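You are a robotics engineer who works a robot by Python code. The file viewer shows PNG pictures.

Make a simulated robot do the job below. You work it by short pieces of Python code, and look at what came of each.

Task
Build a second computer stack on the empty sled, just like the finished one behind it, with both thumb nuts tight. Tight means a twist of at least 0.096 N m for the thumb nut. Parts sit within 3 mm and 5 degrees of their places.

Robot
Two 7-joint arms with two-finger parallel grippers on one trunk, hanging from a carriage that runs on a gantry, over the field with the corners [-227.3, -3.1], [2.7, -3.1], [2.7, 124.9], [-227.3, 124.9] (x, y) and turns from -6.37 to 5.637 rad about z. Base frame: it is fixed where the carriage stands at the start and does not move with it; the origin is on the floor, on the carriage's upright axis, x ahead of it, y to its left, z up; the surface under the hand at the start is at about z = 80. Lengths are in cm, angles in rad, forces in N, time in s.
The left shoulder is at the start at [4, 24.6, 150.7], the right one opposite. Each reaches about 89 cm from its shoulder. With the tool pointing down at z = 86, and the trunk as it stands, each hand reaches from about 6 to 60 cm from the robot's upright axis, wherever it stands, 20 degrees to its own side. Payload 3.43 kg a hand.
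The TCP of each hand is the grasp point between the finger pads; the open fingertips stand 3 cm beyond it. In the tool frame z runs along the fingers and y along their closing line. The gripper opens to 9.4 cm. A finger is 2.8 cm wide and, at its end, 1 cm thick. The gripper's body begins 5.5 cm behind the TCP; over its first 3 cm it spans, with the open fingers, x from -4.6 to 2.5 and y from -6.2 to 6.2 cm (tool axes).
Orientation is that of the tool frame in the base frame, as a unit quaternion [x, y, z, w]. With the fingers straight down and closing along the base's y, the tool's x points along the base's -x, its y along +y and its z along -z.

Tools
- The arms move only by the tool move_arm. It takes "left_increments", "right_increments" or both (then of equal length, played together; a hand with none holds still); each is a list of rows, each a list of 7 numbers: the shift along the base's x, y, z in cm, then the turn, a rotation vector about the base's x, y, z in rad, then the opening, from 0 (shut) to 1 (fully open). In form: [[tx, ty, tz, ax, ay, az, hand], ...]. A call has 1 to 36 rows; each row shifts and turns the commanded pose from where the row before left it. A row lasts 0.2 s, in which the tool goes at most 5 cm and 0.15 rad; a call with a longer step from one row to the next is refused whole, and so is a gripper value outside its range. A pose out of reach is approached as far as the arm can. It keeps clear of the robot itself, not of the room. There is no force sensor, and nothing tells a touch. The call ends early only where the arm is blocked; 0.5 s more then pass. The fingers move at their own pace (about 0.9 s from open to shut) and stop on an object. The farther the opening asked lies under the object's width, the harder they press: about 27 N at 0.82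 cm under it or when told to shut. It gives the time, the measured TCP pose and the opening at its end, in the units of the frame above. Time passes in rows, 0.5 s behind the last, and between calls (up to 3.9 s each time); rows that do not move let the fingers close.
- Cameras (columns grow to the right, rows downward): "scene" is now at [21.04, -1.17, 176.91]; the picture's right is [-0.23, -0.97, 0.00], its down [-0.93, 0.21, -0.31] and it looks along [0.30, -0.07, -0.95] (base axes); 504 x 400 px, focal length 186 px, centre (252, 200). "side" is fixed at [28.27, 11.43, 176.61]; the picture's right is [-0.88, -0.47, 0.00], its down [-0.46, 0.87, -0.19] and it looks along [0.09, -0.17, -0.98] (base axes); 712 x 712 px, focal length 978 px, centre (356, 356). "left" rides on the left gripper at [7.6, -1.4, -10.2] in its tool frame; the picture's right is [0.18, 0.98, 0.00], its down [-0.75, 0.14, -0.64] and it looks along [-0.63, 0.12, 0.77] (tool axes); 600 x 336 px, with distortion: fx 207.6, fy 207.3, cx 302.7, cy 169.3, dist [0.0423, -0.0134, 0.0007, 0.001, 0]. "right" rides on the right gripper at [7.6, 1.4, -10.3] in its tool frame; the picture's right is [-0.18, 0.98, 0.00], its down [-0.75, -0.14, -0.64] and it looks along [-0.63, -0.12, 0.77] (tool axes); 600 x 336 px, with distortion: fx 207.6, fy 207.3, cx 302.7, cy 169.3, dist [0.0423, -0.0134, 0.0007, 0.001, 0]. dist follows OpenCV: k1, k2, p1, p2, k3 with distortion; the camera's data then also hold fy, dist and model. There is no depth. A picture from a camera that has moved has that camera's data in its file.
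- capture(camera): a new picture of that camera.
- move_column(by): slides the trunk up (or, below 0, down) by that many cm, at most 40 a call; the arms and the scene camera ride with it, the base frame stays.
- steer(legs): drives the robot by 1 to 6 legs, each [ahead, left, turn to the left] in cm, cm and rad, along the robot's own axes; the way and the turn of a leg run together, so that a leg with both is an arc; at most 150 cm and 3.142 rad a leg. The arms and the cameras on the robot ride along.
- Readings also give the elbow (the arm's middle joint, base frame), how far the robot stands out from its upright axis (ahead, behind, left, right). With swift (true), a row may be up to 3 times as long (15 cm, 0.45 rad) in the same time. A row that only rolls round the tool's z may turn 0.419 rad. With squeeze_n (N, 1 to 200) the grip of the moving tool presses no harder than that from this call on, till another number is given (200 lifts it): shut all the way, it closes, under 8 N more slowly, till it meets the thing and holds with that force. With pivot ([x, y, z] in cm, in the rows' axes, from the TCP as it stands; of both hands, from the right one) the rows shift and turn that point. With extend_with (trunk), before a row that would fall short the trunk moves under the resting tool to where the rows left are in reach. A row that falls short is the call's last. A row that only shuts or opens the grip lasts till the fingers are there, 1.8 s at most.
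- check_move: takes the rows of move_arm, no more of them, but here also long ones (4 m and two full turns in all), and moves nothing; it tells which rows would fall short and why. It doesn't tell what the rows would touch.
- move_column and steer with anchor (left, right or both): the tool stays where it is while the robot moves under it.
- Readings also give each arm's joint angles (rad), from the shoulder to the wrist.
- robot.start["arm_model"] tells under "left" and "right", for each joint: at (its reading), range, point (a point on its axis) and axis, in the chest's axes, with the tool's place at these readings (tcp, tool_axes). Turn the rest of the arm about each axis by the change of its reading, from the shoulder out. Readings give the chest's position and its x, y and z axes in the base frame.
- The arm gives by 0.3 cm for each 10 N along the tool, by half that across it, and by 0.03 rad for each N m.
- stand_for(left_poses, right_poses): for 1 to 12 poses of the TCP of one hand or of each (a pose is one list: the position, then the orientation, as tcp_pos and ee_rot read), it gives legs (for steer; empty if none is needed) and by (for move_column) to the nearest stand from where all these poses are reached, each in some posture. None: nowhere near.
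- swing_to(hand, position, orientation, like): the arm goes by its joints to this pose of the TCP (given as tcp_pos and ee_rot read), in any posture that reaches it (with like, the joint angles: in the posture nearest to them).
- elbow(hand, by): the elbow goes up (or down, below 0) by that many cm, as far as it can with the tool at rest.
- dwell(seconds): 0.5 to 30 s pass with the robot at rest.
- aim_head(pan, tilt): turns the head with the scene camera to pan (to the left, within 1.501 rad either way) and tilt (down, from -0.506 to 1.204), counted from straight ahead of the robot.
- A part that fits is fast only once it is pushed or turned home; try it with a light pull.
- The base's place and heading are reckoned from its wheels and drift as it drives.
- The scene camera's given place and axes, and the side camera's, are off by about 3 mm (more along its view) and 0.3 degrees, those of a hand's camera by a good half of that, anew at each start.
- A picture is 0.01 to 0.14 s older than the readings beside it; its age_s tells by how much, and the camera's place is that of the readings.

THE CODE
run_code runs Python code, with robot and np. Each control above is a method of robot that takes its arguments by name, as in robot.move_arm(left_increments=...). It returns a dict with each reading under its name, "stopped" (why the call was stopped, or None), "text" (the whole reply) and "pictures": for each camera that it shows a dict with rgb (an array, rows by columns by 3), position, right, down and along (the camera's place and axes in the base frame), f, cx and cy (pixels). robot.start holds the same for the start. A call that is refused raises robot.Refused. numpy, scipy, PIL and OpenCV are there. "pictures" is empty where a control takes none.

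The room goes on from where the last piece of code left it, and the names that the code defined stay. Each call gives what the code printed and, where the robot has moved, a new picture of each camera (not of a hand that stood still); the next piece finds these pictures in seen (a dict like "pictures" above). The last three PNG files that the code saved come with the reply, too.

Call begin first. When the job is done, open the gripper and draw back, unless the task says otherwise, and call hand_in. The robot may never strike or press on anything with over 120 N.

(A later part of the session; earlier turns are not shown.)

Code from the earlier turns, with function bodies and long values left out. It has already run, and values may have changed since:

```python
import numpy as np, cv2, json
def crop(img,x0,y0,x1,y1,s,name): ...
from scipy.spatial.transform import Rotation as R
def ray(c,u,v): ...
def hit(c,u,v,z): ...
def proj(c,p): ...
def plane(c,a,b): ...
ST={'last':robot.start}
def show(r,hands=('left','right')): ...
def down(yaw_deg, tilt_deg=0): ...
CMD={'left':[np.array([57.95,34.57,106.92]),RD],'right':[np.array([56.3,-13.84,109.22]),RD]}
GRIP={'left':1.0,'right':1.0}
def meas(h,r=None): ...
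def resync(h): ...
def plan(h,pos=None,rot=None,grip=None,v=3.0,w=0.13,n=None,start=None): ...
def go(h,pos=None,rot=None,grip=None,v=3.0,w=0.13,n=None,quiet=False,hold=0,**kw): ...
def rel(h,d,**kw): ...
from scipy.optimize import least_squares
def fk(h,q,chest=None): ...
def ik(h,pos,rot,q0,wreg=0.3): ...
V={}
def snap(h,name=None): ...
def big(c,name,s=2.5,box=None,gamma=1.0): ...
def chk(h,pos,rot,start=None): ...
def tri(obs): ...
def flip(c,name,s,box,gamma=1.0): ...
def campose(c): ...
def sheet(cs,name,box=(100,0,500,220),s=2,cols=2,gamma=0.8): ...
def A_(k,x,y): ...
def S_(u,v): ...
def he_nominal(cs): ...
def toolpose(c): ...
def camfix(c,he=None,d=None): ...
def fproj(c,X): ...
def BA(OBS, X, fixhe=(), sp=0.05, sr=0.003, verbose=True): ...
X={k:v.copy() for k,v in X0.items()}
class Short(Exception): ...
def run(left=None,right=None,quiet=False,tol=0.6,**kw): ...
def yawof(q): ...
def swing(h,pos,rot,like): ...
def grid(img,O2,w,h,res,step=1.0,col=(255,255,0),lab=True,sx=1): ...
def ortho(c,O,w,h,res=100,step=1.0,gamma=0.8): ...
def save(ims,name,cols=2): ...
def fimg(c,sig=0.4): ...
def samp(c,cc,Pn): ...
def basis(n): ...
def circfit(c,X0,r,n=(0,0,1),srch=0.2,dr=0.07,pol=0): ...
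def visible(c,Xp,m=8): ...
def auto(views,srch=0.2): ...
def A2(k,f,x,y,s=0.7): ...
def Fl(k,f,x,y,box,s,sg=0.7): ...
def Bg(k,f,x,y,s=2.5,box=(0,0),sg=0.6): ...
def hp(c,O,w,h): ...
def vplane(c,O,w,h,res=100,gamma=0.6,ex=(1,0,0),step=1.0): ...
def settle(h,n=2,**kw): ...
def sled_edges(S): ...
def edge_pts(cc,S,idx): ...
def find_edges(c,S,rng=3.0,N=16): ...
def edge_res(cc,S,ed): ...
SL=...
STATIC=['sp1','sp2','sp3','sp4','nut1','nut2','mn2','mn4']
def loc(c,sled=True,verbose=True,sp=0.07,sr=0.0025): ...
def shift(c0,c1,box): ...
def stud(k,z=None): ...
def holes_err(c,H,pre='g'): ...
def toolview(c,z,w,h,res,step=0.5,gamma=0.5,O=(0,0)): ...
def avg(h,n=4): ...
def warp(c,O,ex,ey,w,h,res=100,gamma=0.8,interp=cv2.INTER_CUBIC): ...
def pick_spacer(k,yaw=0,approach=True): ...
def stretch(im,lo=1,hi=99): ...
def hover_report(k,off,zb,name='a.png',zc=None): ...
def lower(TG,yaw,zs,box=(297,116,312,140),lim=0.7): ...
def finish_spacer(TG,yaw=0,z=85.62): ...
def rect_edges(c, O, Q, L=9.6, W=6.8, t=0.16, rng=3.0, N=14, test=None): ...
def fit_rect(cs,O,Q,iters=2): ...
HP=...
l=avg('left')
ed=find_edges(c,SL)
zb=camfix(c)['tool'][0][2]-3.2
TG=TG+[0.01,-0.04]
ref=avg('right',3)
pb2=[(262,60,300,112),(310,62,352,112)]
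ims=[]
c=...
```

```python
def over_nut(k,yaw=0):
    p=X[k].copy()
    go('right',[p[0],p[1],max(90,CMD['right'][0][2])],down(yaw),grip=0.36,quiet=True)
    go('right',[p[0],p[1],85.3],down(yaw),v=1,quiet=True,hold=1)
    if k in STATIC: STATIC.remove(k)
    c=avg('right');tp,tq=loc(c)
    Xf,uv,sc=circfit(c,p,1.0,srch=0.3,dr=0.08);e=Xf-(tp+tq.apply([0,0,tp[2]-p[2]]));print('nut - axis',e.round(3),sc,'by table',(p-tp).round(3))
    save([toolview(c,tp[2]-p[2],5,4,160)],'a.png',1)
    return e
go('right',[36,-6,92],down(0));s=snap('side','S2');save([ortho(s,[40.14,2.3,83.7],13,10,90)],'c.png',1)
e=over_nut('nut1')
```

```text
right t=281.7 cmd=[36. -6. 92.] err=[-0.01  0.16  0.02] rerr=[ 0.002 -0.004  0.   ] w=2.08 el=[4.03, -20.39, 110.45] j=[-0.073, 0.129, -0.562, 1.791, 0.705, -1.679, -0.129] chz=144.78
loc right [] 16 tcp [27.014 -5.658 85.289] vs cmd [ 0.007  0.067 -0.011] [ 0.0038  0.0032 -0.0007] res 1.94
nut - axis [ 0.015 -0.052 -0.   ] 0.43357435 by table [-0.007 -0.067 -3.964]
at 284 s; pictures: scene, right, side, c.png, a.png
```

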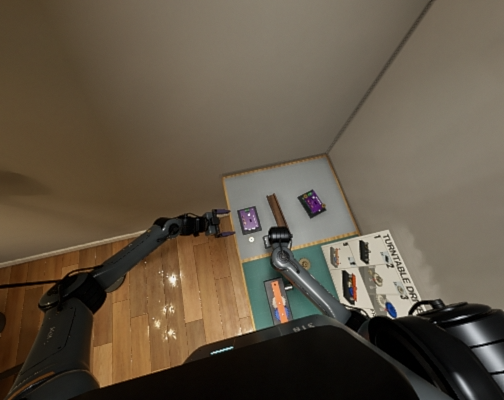

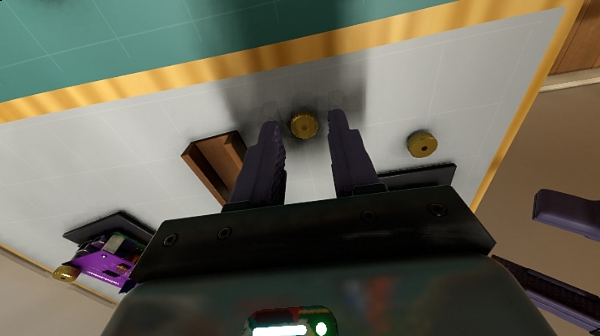

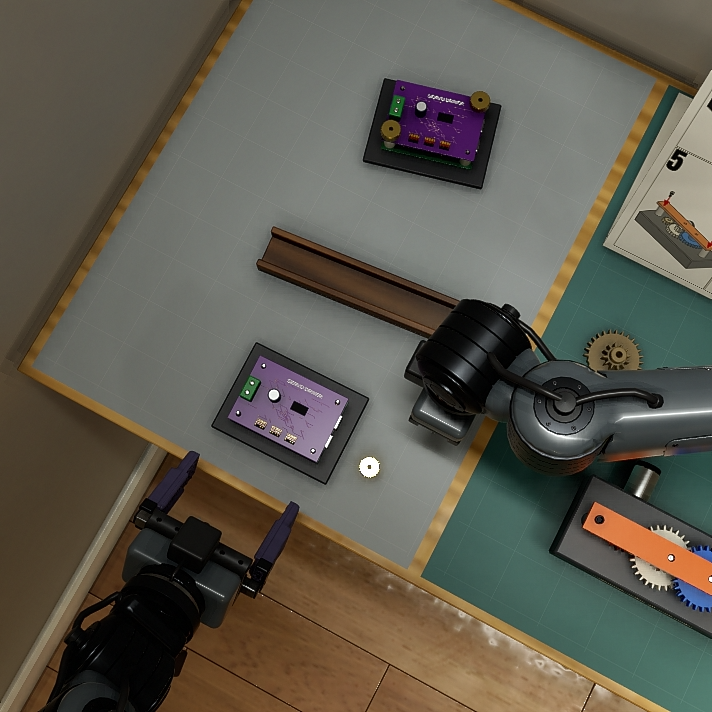

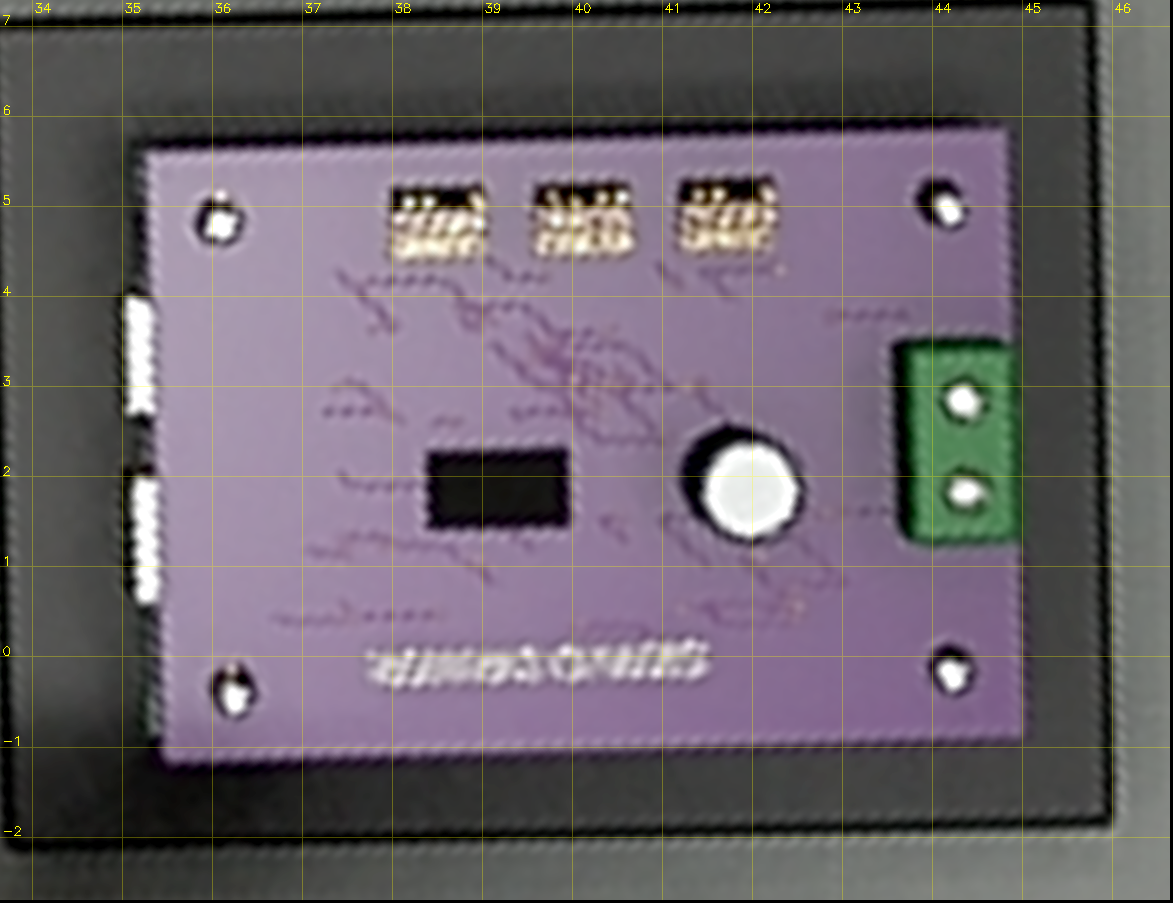

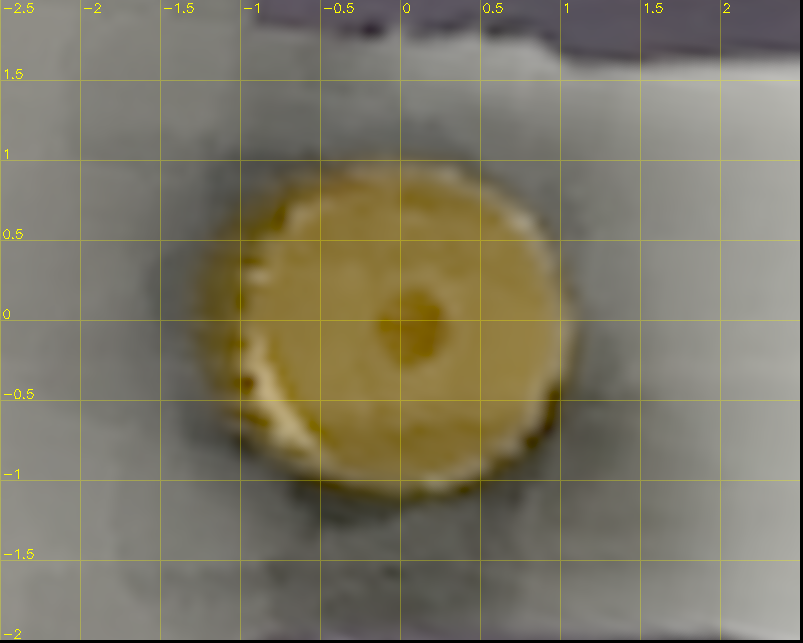

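```python
def grab_nut(k,e,z=83.55,yaw=0):
    p=X[k]
    go('right',[p[0]+e[0],p[1]+e[1],z],down(yaw),v=0.45,hold=1);c0=avg('right')
    go('right',grip=0.0,n=1,squeeze_n=22);settle('right',1);c1=avg('right');V[k+'a']=c1
    rel('right',[0,0,0.6],v=0.3,quiet=True)
    go('right',[*CMD['right'][0][:2],89.6],v=1.0);c2=avg('right');V[k+'b']=c2
    zt=camfix(c1)['tool'][0][2]-p[2];print('zt',zt,p[2])
    save([toolview(c,zt,4,3,130) for c in (c0,c1,c2)],'a.png',3)
    tp,tq=camfix(c2)['tool'];Xf,uv,sc=circfit(c2,tp+tq.apply([0,0,zt]),0.2,srch=0.3,pol=1);off=tq.inv().apply(Xf-tp);print('hole in tool',off.round(3),sc)
    return zt,off
zt,off=grab_nut('nut1',[0.045,-0.05])
```

```text
right t=285.7 cmd=[27.05 -5.77 83.55] err=[-0.02  0.07 -0.09] rerr=[0.004 0.004 0.   ] w=3.34 el=[-4.68, -16.32, 111.68] j=[-0.34, 0.017, -0.463, 1.724, 0.677, -1.367, -0.222] chz=144.69
right t=286.9 cmd=[27.05 -5.77 83.55] err=[-0.05  0.06 -0.11] rerr=[-0.004 -0.002  0.   ] w=1.85 el=[-4.77, -17.07, 111.8] j=[-0.337, 0.03, -0.48, 1.723, 0.689, -1.363, -0.215] chz=144.69
right t=289.7 cmd=[27.05 -5.77 89.6 ] err=[ 0.04  0.15 -0.05] rerr=[-0.004 -0.002  0.   ] w=1.85 el=[-2.29, -23.0, 111.6] j=[-0.26, 0.225, -0.679, 1.915, 0.812, -1.576, -0.103] chz=144.69
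zt 2.1676451117272535 81.32476553852426
hole in tool [0.045 0.02  2.168] 0.21357521
at 290 s; pictures: scene, right, side, a.png
```

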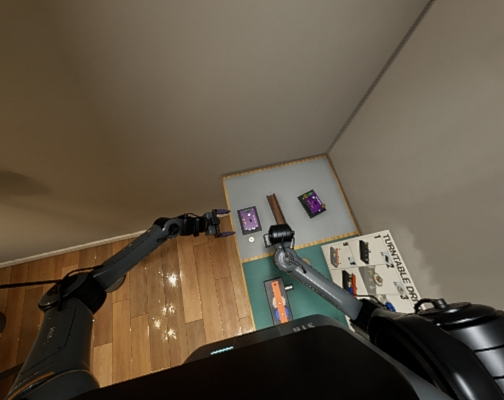

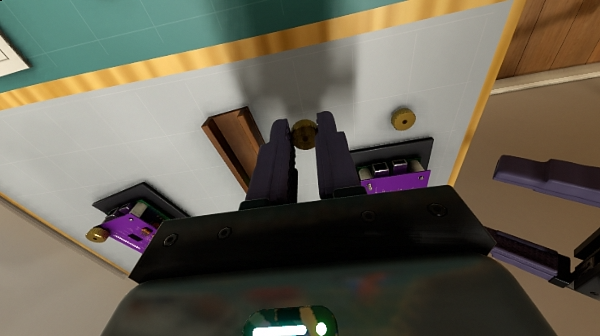

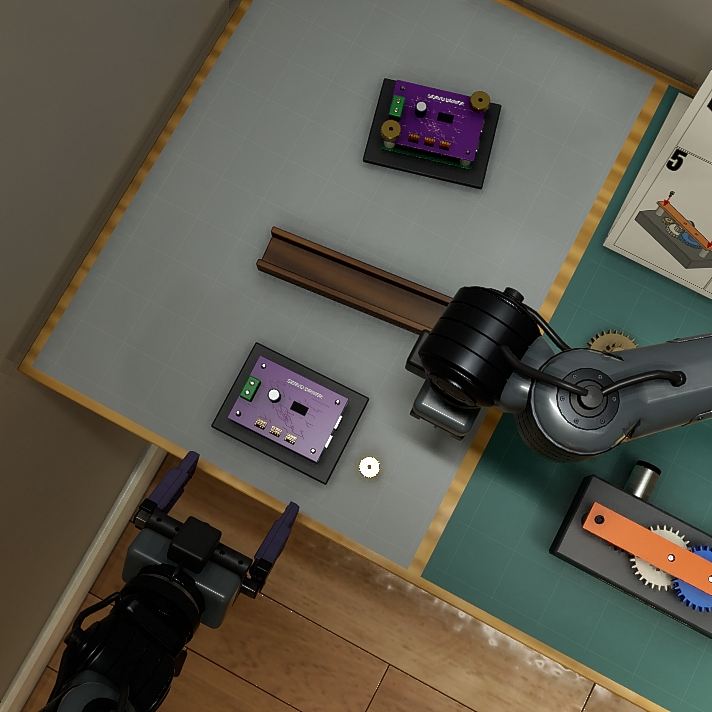

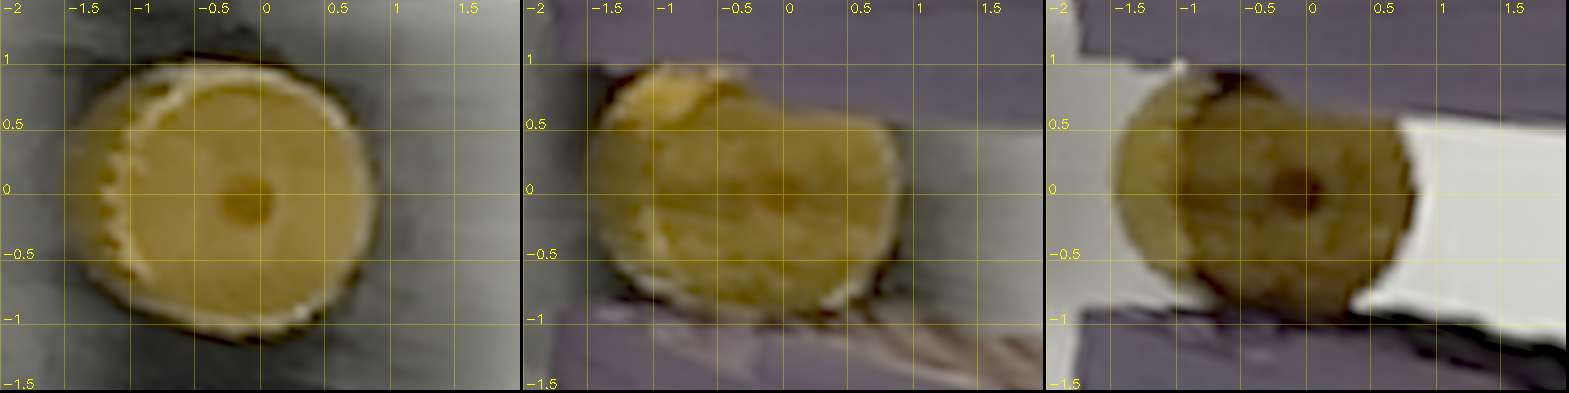

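```python
OFF=np.array([0.06,0.0]);ZB=zt+1.3
s=stud(2);TG=s[:2]+[OFF[0],-OFF[1]]-[0.0,0.1]
go('left',[37,11,86.5],down(271.5,50),quiet=True)
go('right',[*TG,89.6],down(0),v=2,quiet=True)
go('right',[*TG,88.25],down(0),v=0.4,hold=1)
e=hover_report(2,OFF,ZB)
```

```text
right t=293.5 cmd=[36.25 -0.48 88.25] err=[-0.07  0.04 -0.  ] rerr=[-0.002 -0.002  0.   ] w=1.85 el=[5.44, -16.48, 110.59] j=[-0.03, 0.017, -0.63, 1.597, 0.721, -1.56, -0.091] chz=144.69
loc right ['nut2'] 29 tcp [36.195 -0.405 88.248] vs cmd [-0.058  0.075 -0.002] [-0.0012 -0.0014  0.0022] res 0.29
bottom-tip [-0.054 -0.029  0.281]
at 294 s; pictures: scene, right, left, side, a.png
```

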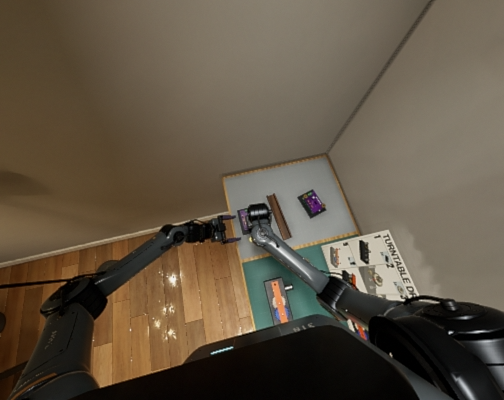

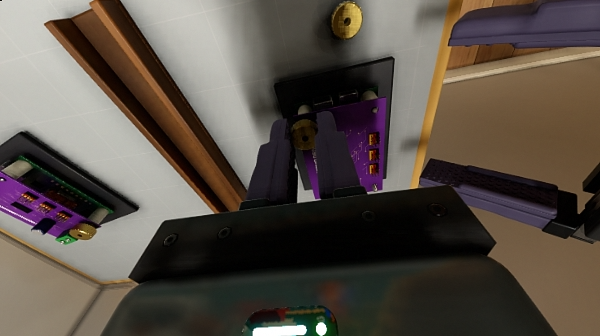

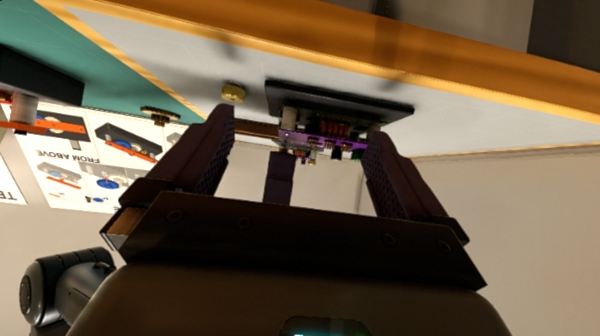

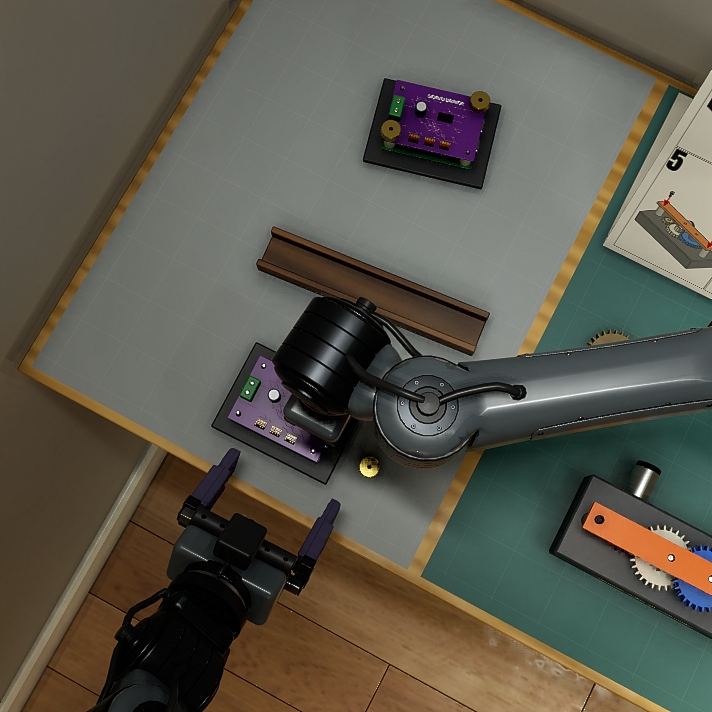

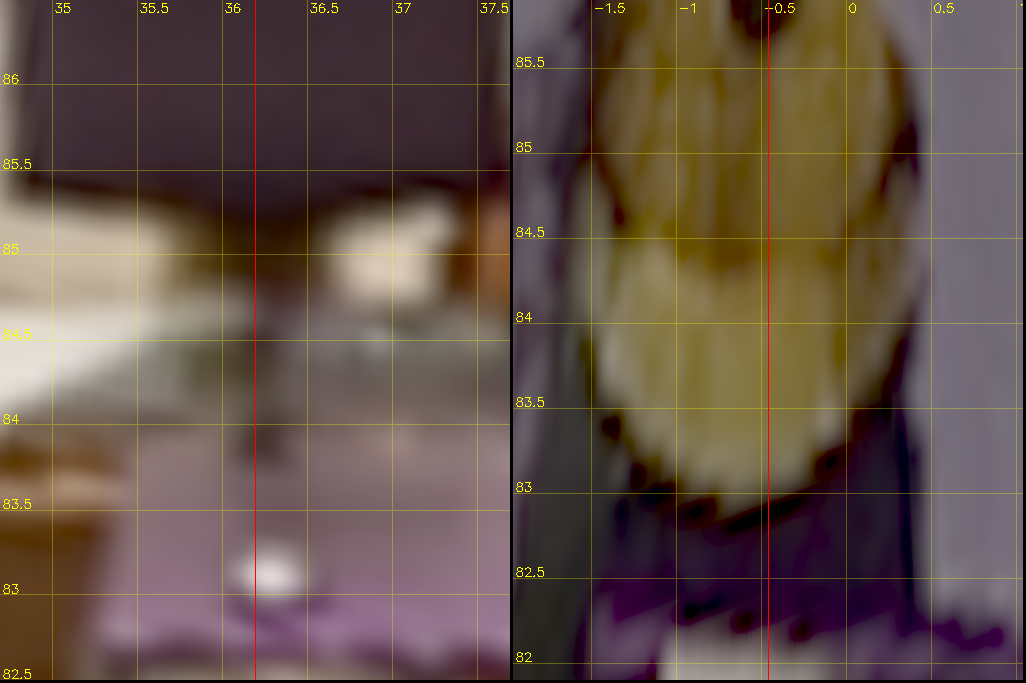

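```python
TG=TG+[0.065,0.03]
ref=avg('right',3);nb=(295,120,316,148)
def nutstate(k,tag=''):
    c=avg('right',3);tp,tq=loc(c,verbose=False)
    print(tag,'cmd z',round(CMD['right'][0][2],2),'tcp-stud',(tp-stud(k,0)).round(3),'read',meas('right')[0].round(2),'yaw',round(yawof(tq),1),'w',ST['last']['right_width'],'shift',shift(ref,c,nb))
    return c,tp,tq
for z in [88.05,87.85,87.65,87.5]:
    go('right',[*TG,z],down(0),v=0.1,quiet=True,hold=1);c,tp,tq=nutstate(2)
    if tp[2]-z>0.2: break
e=hover_report(2,OFF,ZB)
```

```text
cmd z 88.05 tcp-stud [ 9.8000e-02 -3.9000e-02  8.8031e+01] read [36.32 -0.33 88.18] yaw 0.2 w 1.85 shift [-0.01 -0.03  0.99]
 cmd z 87.85 tcp-stud [ 7.3000e-02 -2.7000e-02  8.7884e+01] read [36.29 -0.45 87.85] yaw 0.1 w 1.85 shift [0.   0.03 0.99]
 cmd z 87.65 tcp-stud [ 6.6000e-02 -3.0000e-02  8.7634e+01] read [36.26 -0.44 87.53] yaw 0.1 w 1.85 shift [0.02 0.12 0.97]
 cmd z 87.5 tcp-stud [ 7.200e-02 -2.900e-02  8.762e+01] read [36.27 -0.44 87.53] yaw 0.1 w 1.85 shift [0.   0.11 0.95]
loc right ['nut2'] 29 tcp [36.264 -0.409 87.611] vs cmd [-0.055  0.042  0.111] [-0.0019 -0.0001  0.0017] res 0.55
bottom-tip [ 0.011 -0.035 -0.357]
at 297 s; pictures: scene, right, side, a.png
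```

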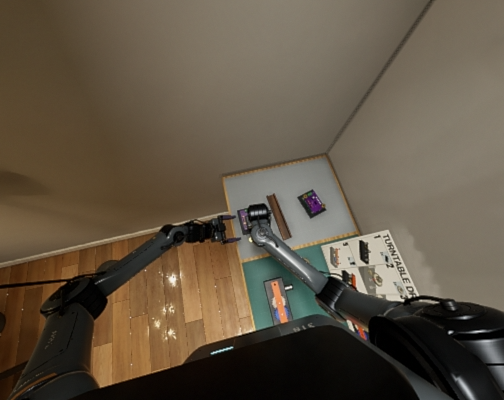

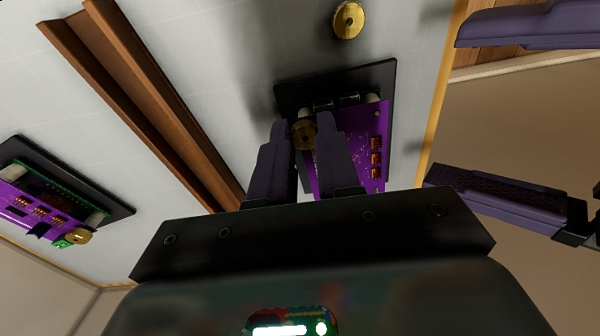

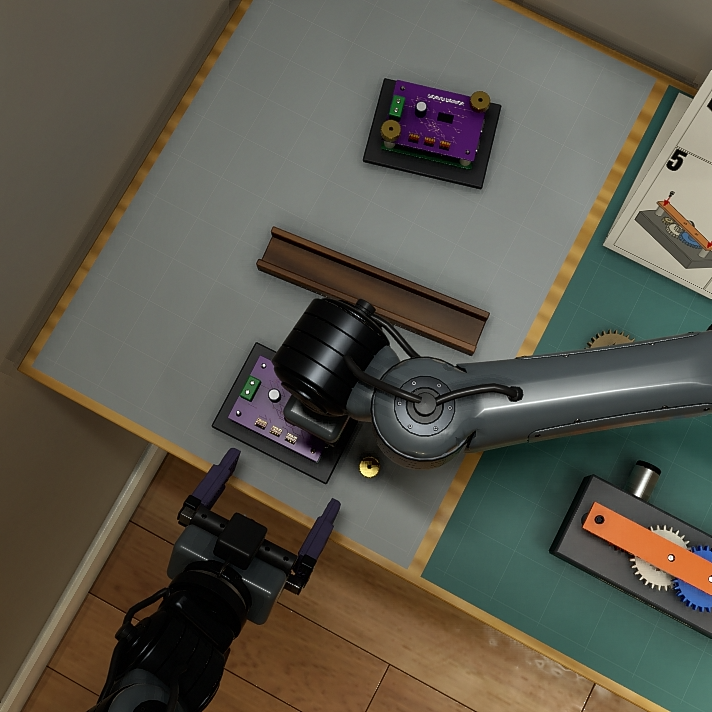

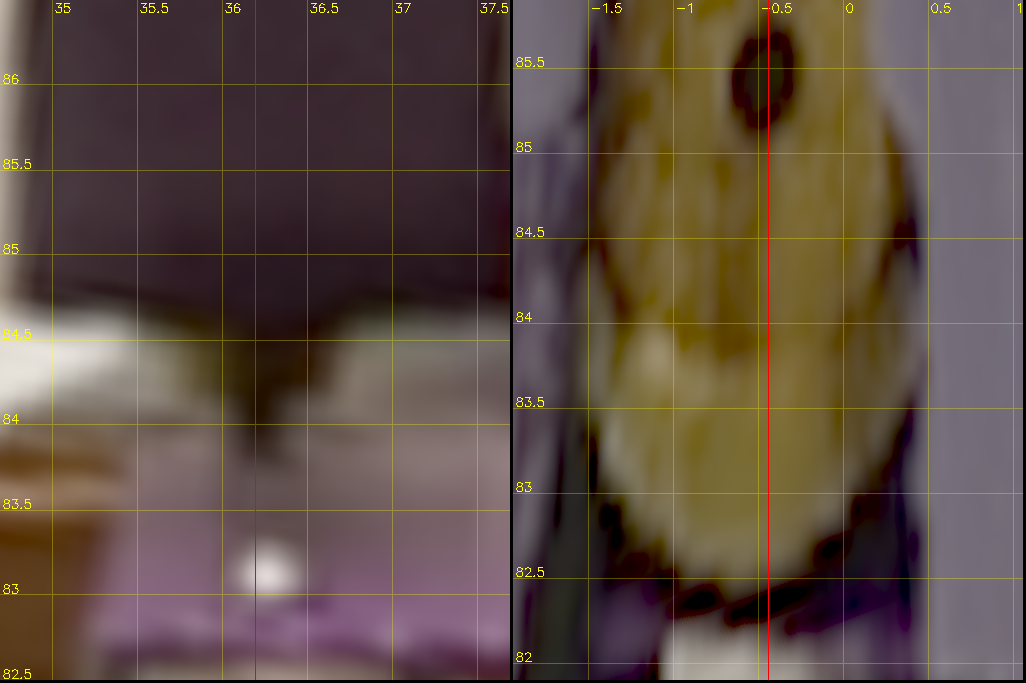

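```python
def turn(dyaw,off=(0,0),dz=0,w=0.14,grip=None,hold=0,quiet=True,**kw):
    p,q=CMD['right'];o=np.array([off[0],off[1],0.]);ax=p+q.apply(o)
    n=max(1,int(np.ceil(abs(np.radians(dyaw))/w)));rows=[];g=GRIP['right'] if grip is None else grip
    for i in range(1,n+1):
        qi=R.from_euler('z',dyaw*i/n,degrees=True)*q;pi=ax-qi.apply(o)+[0,0,dz*i/n]
        rows.append([*map(float,pi-p),0.,0.,float(np.radians(dyaw)/n),float(g)]);p=pi
    rows+=[[0,0,0,0,0,0,float(g)]]*hold
    return run(right=rows,quiet=quiet,**kw)
go('right',[*TG,87.42],down(0),n=1,quiet=True)
for i in range(3):
    r=turn(-50,OFF,dz=-0.01);c,tp,tq=nutstate(2);print(r['right_joint angles'],r['right_elbow'])
print(r['text'])
l=avg('left',3);save([vplane(l,stud(2,84.5),5,3,170,step=.5)],'a.png',1)
```

```text
cmd z 87.41 tcp-stud [ 4.7000e-02 -7.5000e-02  8.7604e+01] read [36.28 -0.45 87.52] yaw -50.0 w 1.85 shift [-0.02  0.01  0.63]
[0.009, -0.077, -0.625, 1.489, 1.148, -1.51, 0.349] [6.86, -13.08, 111.22]
 cmd z 87.4 tcp-stud [-1.4000e-02  1.3600e-01  8.7568e+01] read [36.3  -0.36 87.56] yaw -99.8 w 1.85 shift [0.2  0.48 0.51]
[0.009, -0.106, -0.602, 1.477, 1.232, -1.482, 1.117] [6.71, -12.3, 111.35]
 cmd z 87.39 tcp-stud [ 2.8000e-02 -1.9000e-02  8.7573e+01] read [36.3  -0.36 87.55] yaw -149.9 w 1.85 shift [0.72 0.77 0.37]
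[0.005, -0.108, -0.597, 1.477, 1.223, -1.484, 1.997] [6.89, -12.27, 111.12]
clock: 302.3
left_tcp_pos: [37.17, 11.08, 86.42]
left_ee_rot: [0.633, 0.647, -0.298, 0.303]
left_width: 9.39
left_joint angles: [0.613, 0.618, -1.468, 1.407, -0.473, 0.159, 0.428]
left_elbow: [21.29, 48.74, 121.09]
right_tcp_pos: [36.3, -0.36, 87.55]
right_ee_rot: [0.966, 0.26, 0.001, -0.002]
right_width: 1.85
right_joint angles: [0.005, -0.108, -0.597, 1.477, 1.223, -1.484, 1.997]
right_elbow: [6.89, -12.27, 111.12]
right joints allow a turn about the tool's z of: [0.175, -6.283]
trunk travel left (down, up): [-68.0, 10.1]
robot x, y, heading: [0.02, 7.16, 0.001]
stands out: [46.2, 9.4, 49.1, 30.9]
chest position: [0.04, 6.99, 144.61]
chest axes: [[1.0, 0.0001, 0.0003], [-0.0001, 1.0, -0.0002], [-0.0003, 0.0002, 1.0]]
head pan, tilt: [-0.229, 1.255]
at 302 s; pictures: scene, right, side, a.png
```

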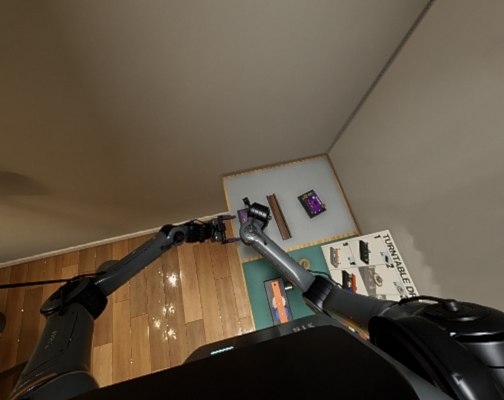

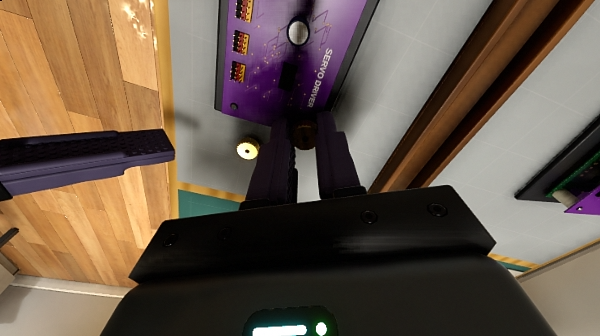

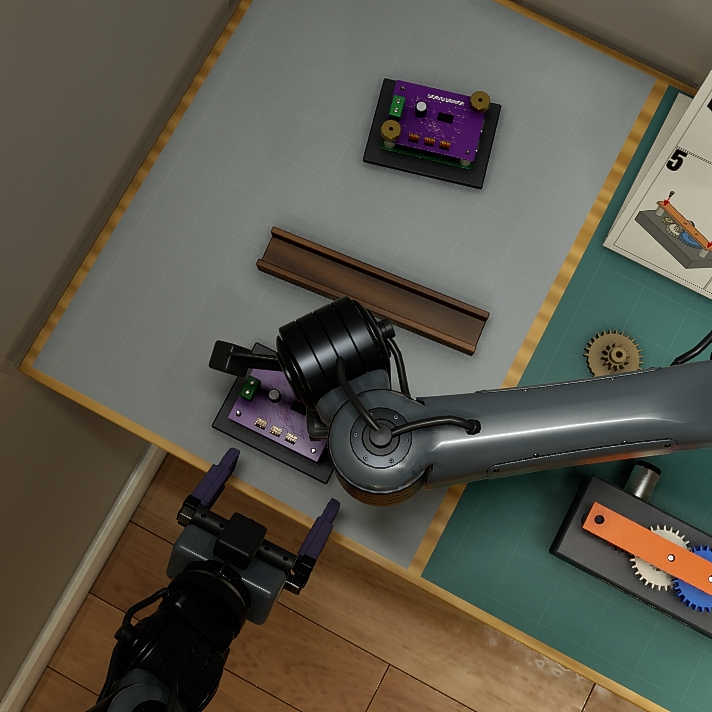

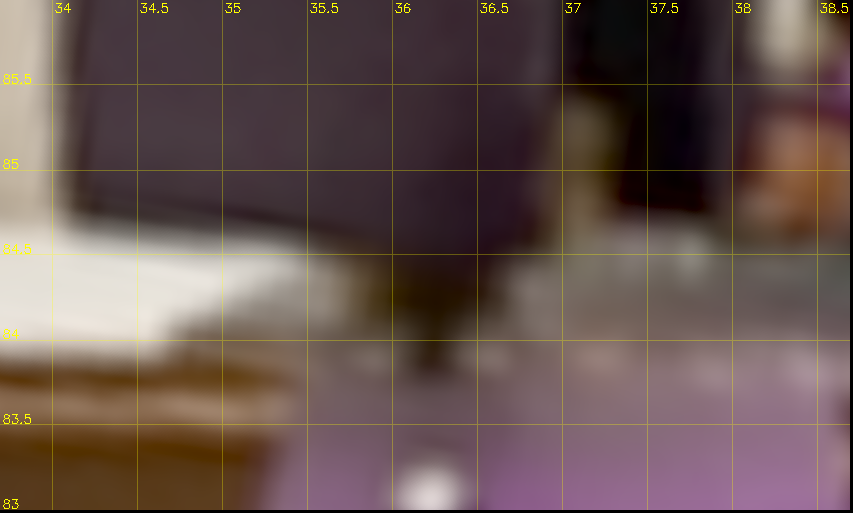

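```python
ref=avg('right',3);l0=avg('left',3)
rel('right',[0,0,0.42],v=0.1,quiet=True,hold=2);c,tp,tq=nutstate(2,'pull');l1=avg('left',3)
rel('right',[0,0,-0.27],v=0.1,quiet=True,hold=1);c,tp,tq=nutstate(2,'neutral')
save([vplane(l,stud(2,84.5),5,3,150,step=.5) for l in (l0,l1)],'a.png',2)
```

```text
pull cmd z 87.81 tcp-stud [-2.5000e-02  4.3000e-02  8.7606e+01] read [36.2  -0.27 87.75] yaw -149.8 w 1.85 shift [-0.01 -0.13  0.97]
neutral cmd z 87.54 tcp-stud [-6.6000e-02 -4.0000e-03  8.7557e+01] read [36.06 -0.39 87.56] yaw -149.8 w 1.85 shift [-0.05 -0.03  0.98]
at 305 s; pictures: scene, side, a.png
```

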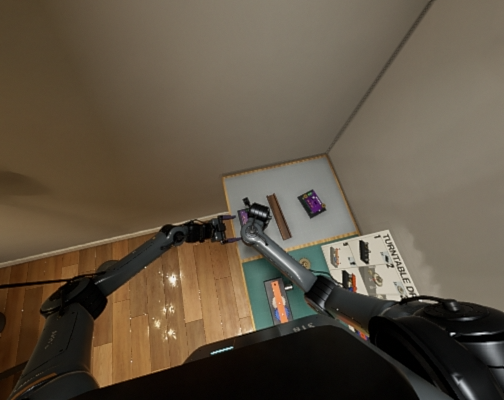

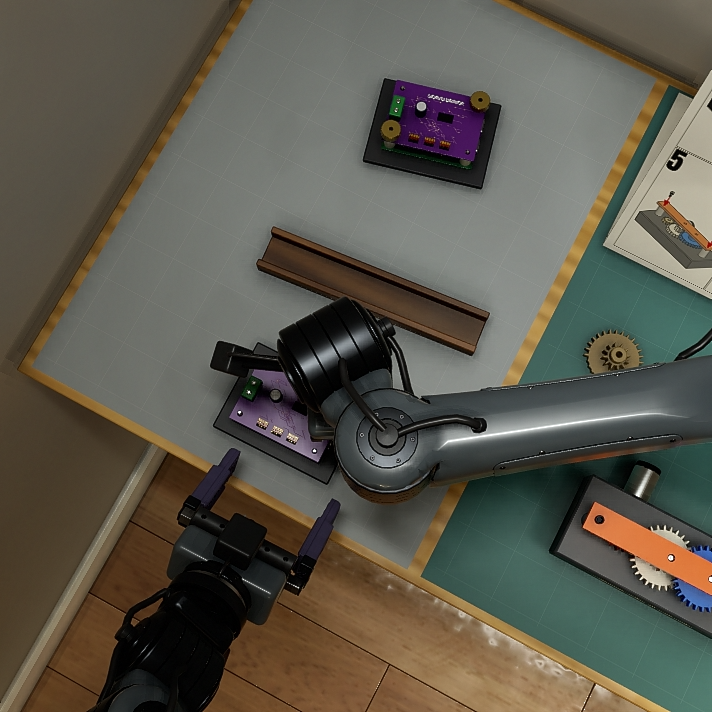

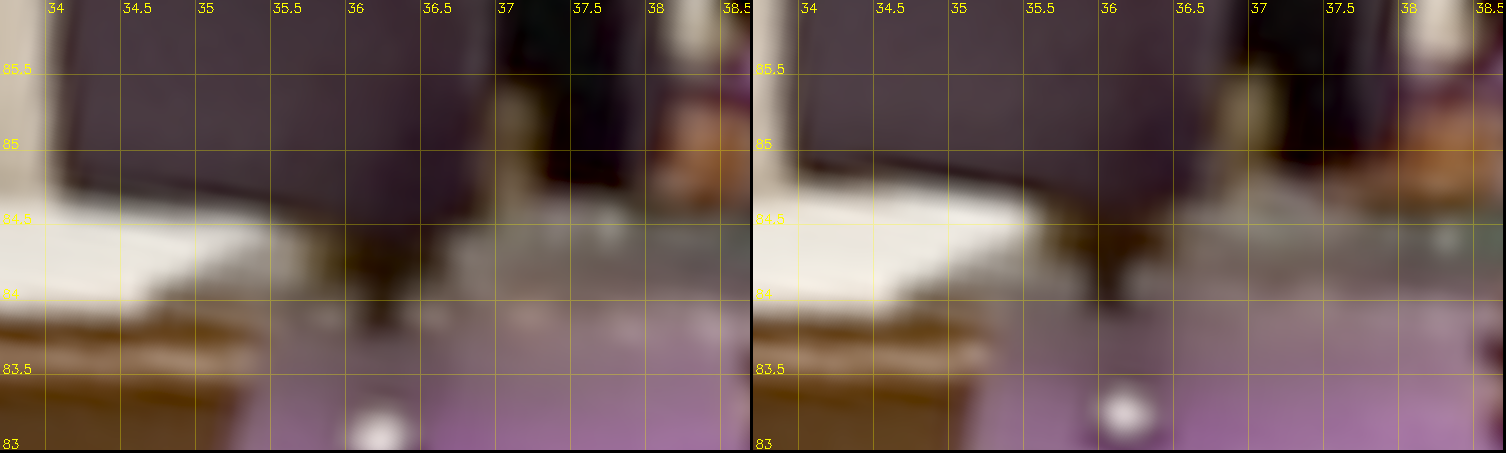

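```python
go('right',grip=0.31,n=1)
def roll(dyaw,w=0.4,hold=0,quiet=True,**kw):
    n=max(1,int(np.ceil(abs(np.radians(dyaw))/w)));g=float(GRIP['right'])
    rv=CMD['right'][1].apply([0,0,-1.])*np.radians(dyaw)/n
    return run(right=[[0,0,0,*map(float,rv),g]]*n+[[0,0,0,0,0,0,g]]*hold,quiet=quiet,**kw)
r=roll(75,w=0.3,quiet=False)
r=roll(75,w=0.3,quiet=False)
def refit_sled(cs):
    global SL
    for it in range(3):
        E=[(camfix(c),find_edges(c,SL,rng=4.0)) for c in cs]
        def f(x):
            S=dict(SL);S['x']+=x[0];S['y']+=x[1];S['yaw']+=x[2]
            return np.concatenate([edge_res(cc,S,ed) for cc,ed in E])
        s=least_squares(f,np.zeros(3),loss='cauchy',f_scale=.3,x_scale=[.1,.1,.01])
        SL=dict(SL);SL['x']+=s.x[0];SL['y']+=s.x[1];SL['yaw']+=s.x[2]
    print('sled',round(SL['x'],3),round(SL['y'],3),round(np.degrees(SL['yaw']),2),[len(e[1]) for e in E],np.median(abs(s.fun)).round(2))
s=snap('side');refit_sled([s]);c=avg('right',3);tp,tq=loc(c);print(stud(2))
save([toolview(c,tp[2]-85.4,4,3.5,170)],'a.png',1)
```

```text
right t=305.4 cmd=[36.21 -0.48 87.54] err=[-0.14  0.08  0.03] rerr=[ 0.002 -0.001  0.002] w=2.86 el=[6.54, -13.06, 110.65] j=[0.003, -0.087, -0.614, 1.492, 1.19, -1.497, 2.044] chz=144.55
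right t=306.8 cmd=[36.21 -0.48 87.54] err=[-0.14  0.12  0.02] rerr=[-0.005  0.004  0.009] w=2.86 el=[5.09, -16.21, 110.44] j=[-0.045, 0.016, -0.6, 1.592, 0.592, -1.546, 1.309] chz=144.55
right t=308.2 cmd=[36.21 -0.48 87.54] err=[-0.09  0.03 -0.03] rerr=[-0.002 -0.004  0.004] w=2.86 el=[4.3, -17.48, 110.59] j=[-0.07, 0.042, -0.489, 1.628, -0.021, -1.545, 0.508] chz=144.55
sled 39.998 2.258 1.13 [49] 0.1
loc right ['nut2'] 42 tcp [36.163 -0.423 87.555] vs cmd [-0.044  0.058  0.015] [-0.0008 -0.0032  0.0074] res 0.31
[36.0446274 -0.4253689 84.5      ]
at 308 s; pictures: scene, right, side, a.png
```

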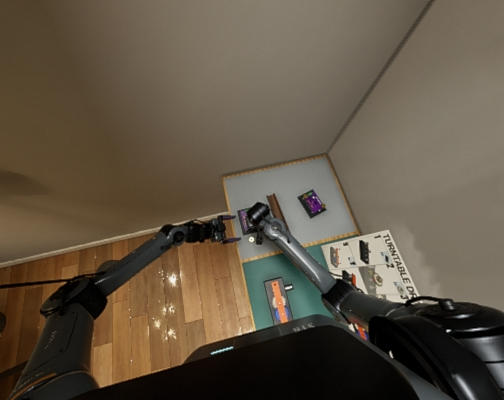

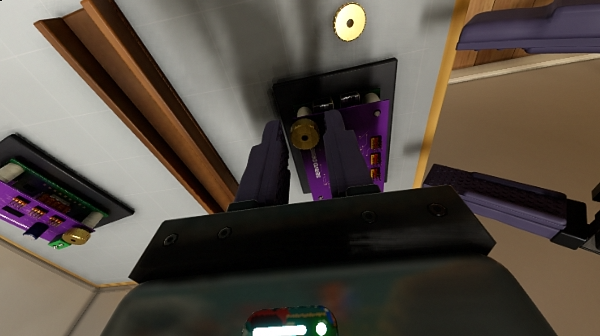

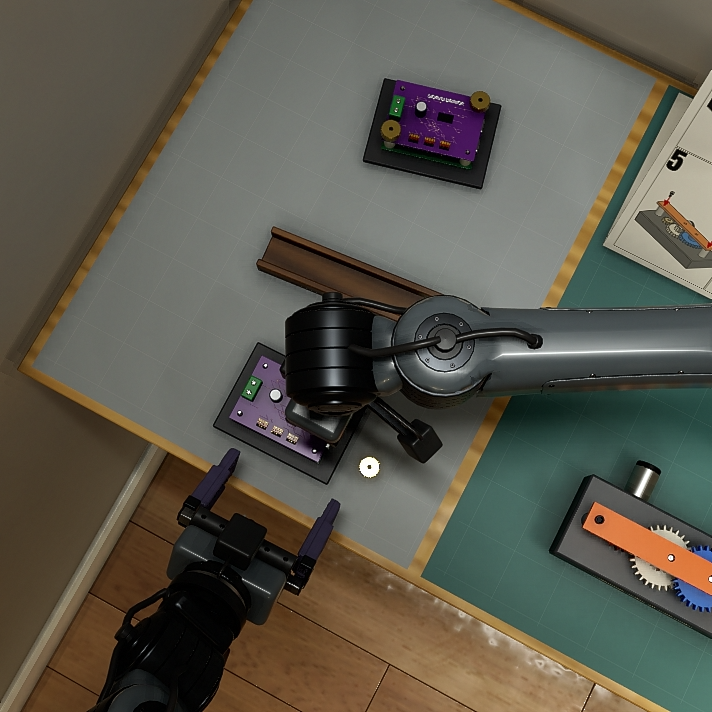

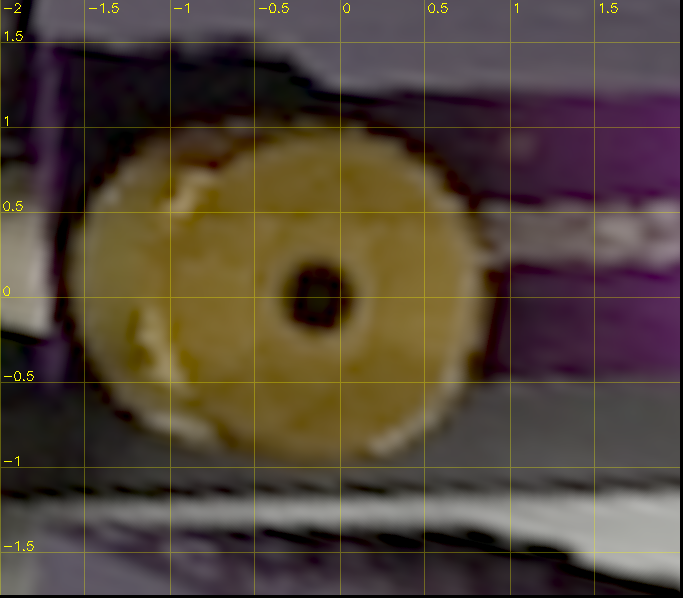

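```python
def nutheight(k,c,z0):
    # intersect the ray of the nut's top hole with the stud's axis
    cc=camfix(c);s=stud(k,z0);Xf,uv,sc=circfit(c,s,0.2,srch=0.35,pol=1)
    o=cc['position'];d=Xf-o;t=((s-o)[:2]@d[:2])/(d[:2]@d[:2]);p=o+t*d
    return p[2],np.linalg.norm(p[:2]-s[:2]),sc
def look(k,z0,refit=True):
    if refit: refit_sled([snap('side')])
    c=avg('right',3);tp,tq=loc(c,verbose=False);z,miss,sc=nutheight(k,c,z0)
    print(' nut top',round(z,3),'miss',round(miss,3),'sc',round(float(sc),2),'tcp-stud',(tp-stud(k,0)).round(3),'yaw',round(yawof(tq),1))
    return z,tp,c
NZ,tp,c=look(2,85.4)
PITCH=0.08
def stroke(k,NZ,Y=110,depth=0.75,sq=10,bias=(-0.04,0.06),opn=0.31):
    # starts and ends open at yaw 0
    s=stud(k);go('right',[s[0]-bias[0],s[1]-bias[1],NZ-depth+2.97],down(0),n=1,quiet=True)
    roll(Y,w=0.3)
    go('right',grip=0.0,n=1,squeeze_n=sq,quiet=True);w0=ST['last']['right_width']
    turn(-2*Y,dz=-PITCH*2*Y/360,w=0.14);w1=ST['last']['right_width']
    go('right',grip=opn,n=1,quiet=True)
    roll(Y,w=0.3);print('stroke widths',w0,w1,'t',ST['last']['clock'])
for i in range(2):
    stroke(2,NZ);NZ,tp,c=look(2,NZ)
l=avg('left',3);save([vplane(l,stud(2,84.5),5,3,170,step=.5)],'a.png',1)
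```

```text
sled 39.997 2.258 1.13 [49] 0.11
 nut top 85.401 miss 0.005 sc 0.38 tcp-stud [1.1600e-01 3.0000e-03 8.7556e+01] yaw 0.4
stroke widths 1.94 1.94 t 322.1
sled 39.99 2.251 1.11 [48] 0.1
 nut top 85.342 miss 0.009 sc 0.39 tcp-stud [-3.7000e-02  2.2000e-02  8.7586e+01] yaw 0.1
stroke widths 1.9 1.9 t 334.7
sled 39.955 2.232 0.94 [48] 0.09
 nut top 85.309 miss 0.002 sc 0.39 tcp-stud [-5.2000e-02  4.8000e-02  8.7629e+01] yaw 0.3
at 335 s; pictures: scene, side, a.png
```

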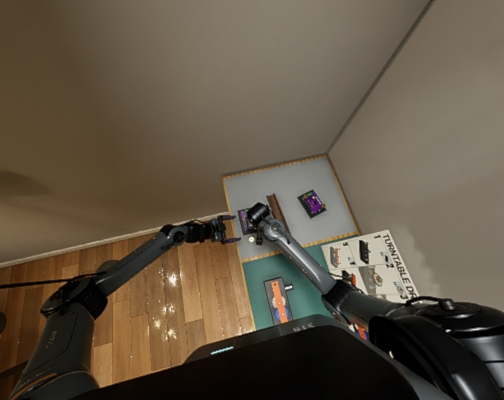

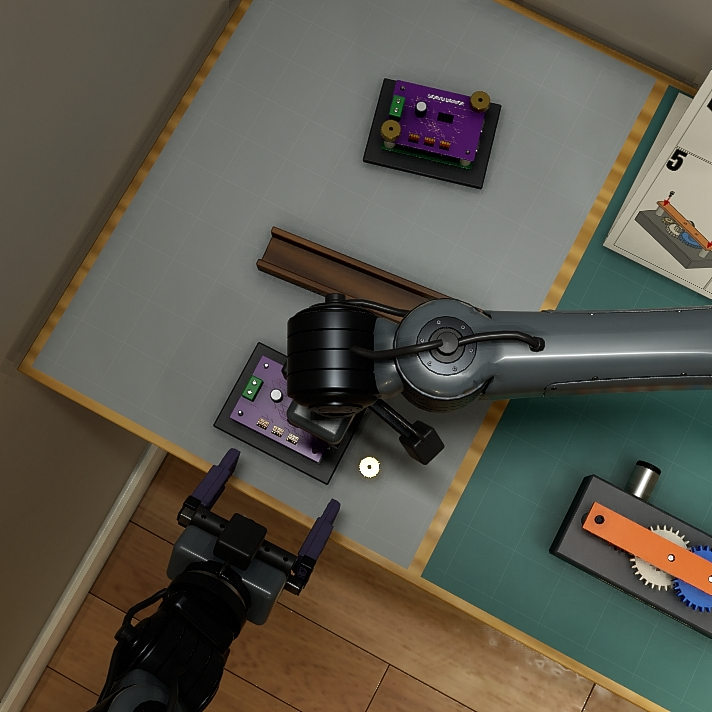

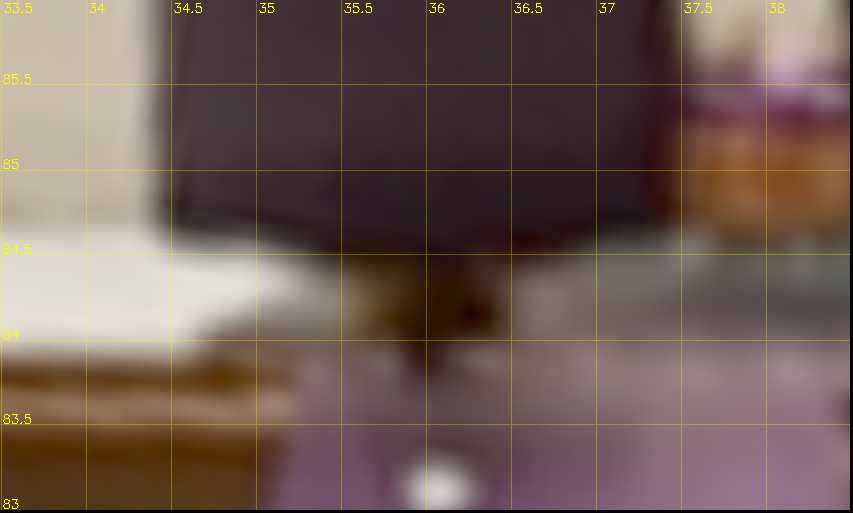

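```python
PITCH=0.07
for d in (0.45,0.33,0.22):
    print('depth',d);stroke(2,NZ,depth=d,bias=(-0.08,0.09));NZ,tp,c=look(2,NZ)
    print(' true depth now',round(NZ-(tp[2]-2.97),2))
```

```text
depth 0.45
stroke widths 1.94 1.89 t 347.2
sled 39.958 2.211 1.08 [48] 0.12
 nut top 85.283 miss 0.002 sc 0.39 tcp-stud [-3.9000e-02  1.6000e-02  8.7895e+01] yaw 0.1
 true depth now 0.36
depth 0.33
stroke widths 1.93 1.92 t 360.0
sled 39.955 2.208 1.07 [50] 0.09
 nut top 85.213 miss 0.008 sc 0.39 tcp-stud [-1.0000e-02 -5.0000e-03  8.8086e+01] yaw -0.2
 true depth now 0.1
depth 0.22
stroke widths 1.92 0.0 t 372.6
sled 39.95 2.206 1.04 [51] 0.09
 nut top 85.198 miss 0.019 sc 0.37 tcp-stud [ 5.3000e-02 -2.9000e-02  8.8113e+01] yaw -0.3
 true depth now 0.06
at 373 s; pictures: scene, right, side
```

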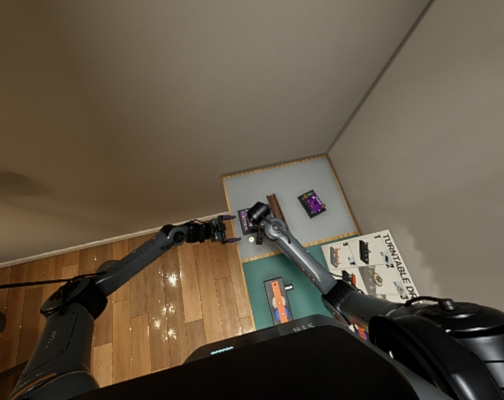

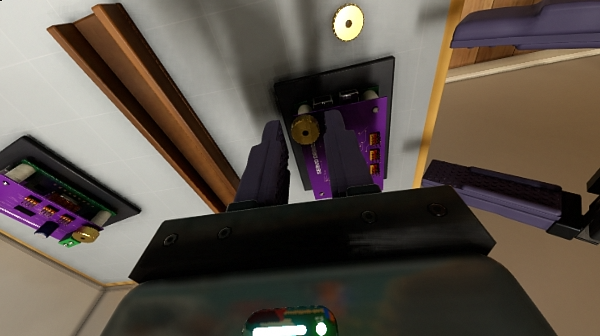

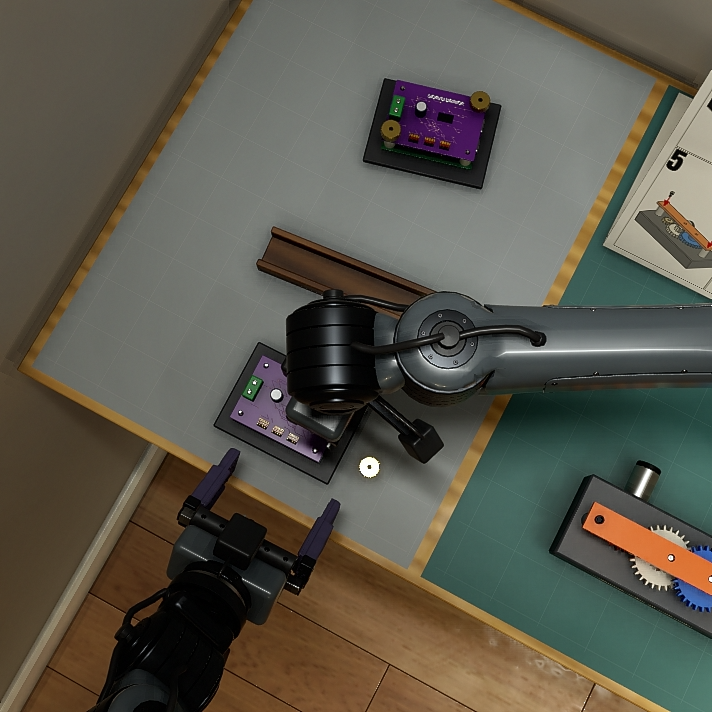

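```python
for i in range(4):
    y0=SL['yaw'];z0=NZ
    stroke(2,NZ,depth=0.75,bias=(-0.06,0.08));NZ,tp,c=look(2,NZ)
    if abs(SL['yaw']-y0)>0.02: break
roll(90,w=0.3)
l=avg('left',3);save([vplane(l,stud(2,84.5),5,3,170,step=.5)],'a.png',1)
roll(-90,w=0.3)
```

```text
stroke widths 1.92 1.88 t 385.0
sled 39.943 2.203 1.0 [49] 0.1
 nut top 85.172 miss 0.007 sc 0.37 tcp-stud [-4.1000e-02 -3.0000e-03  8.7625e+01] yaw -0.4
stroke widths 1.96 1.9 t 397.6
sled 39.938 2.198 1.02 [49] 0.12
 nut top 85.12 miss 0.005 sc 0.37 tcp-stud [ 2.1000e-02 -3.9000e-02  8.7606e+01] yaw -0.6
stroke widths 1.95 1.95 t 409.9
sled 39.926 2.186 0.98 [50] 0.12
 nut top 85.087 miss 0.003 sc 0.38 tcp-stud [-2.0000e-02 -1.9000e-02  8.7635e+01] yaw -0.6
stroke widths 1.9 1.91 t 422.4
sled 39.914 2.176 0.95 [48] 0.09
 nut top 85.086 miss 0.005 sc 0.38 tcp-stud [-9.000e-03 -1.900e-02  8.758e+01] yaw -0.8
at 425 s; pictures: scene, right, side, a.png
```

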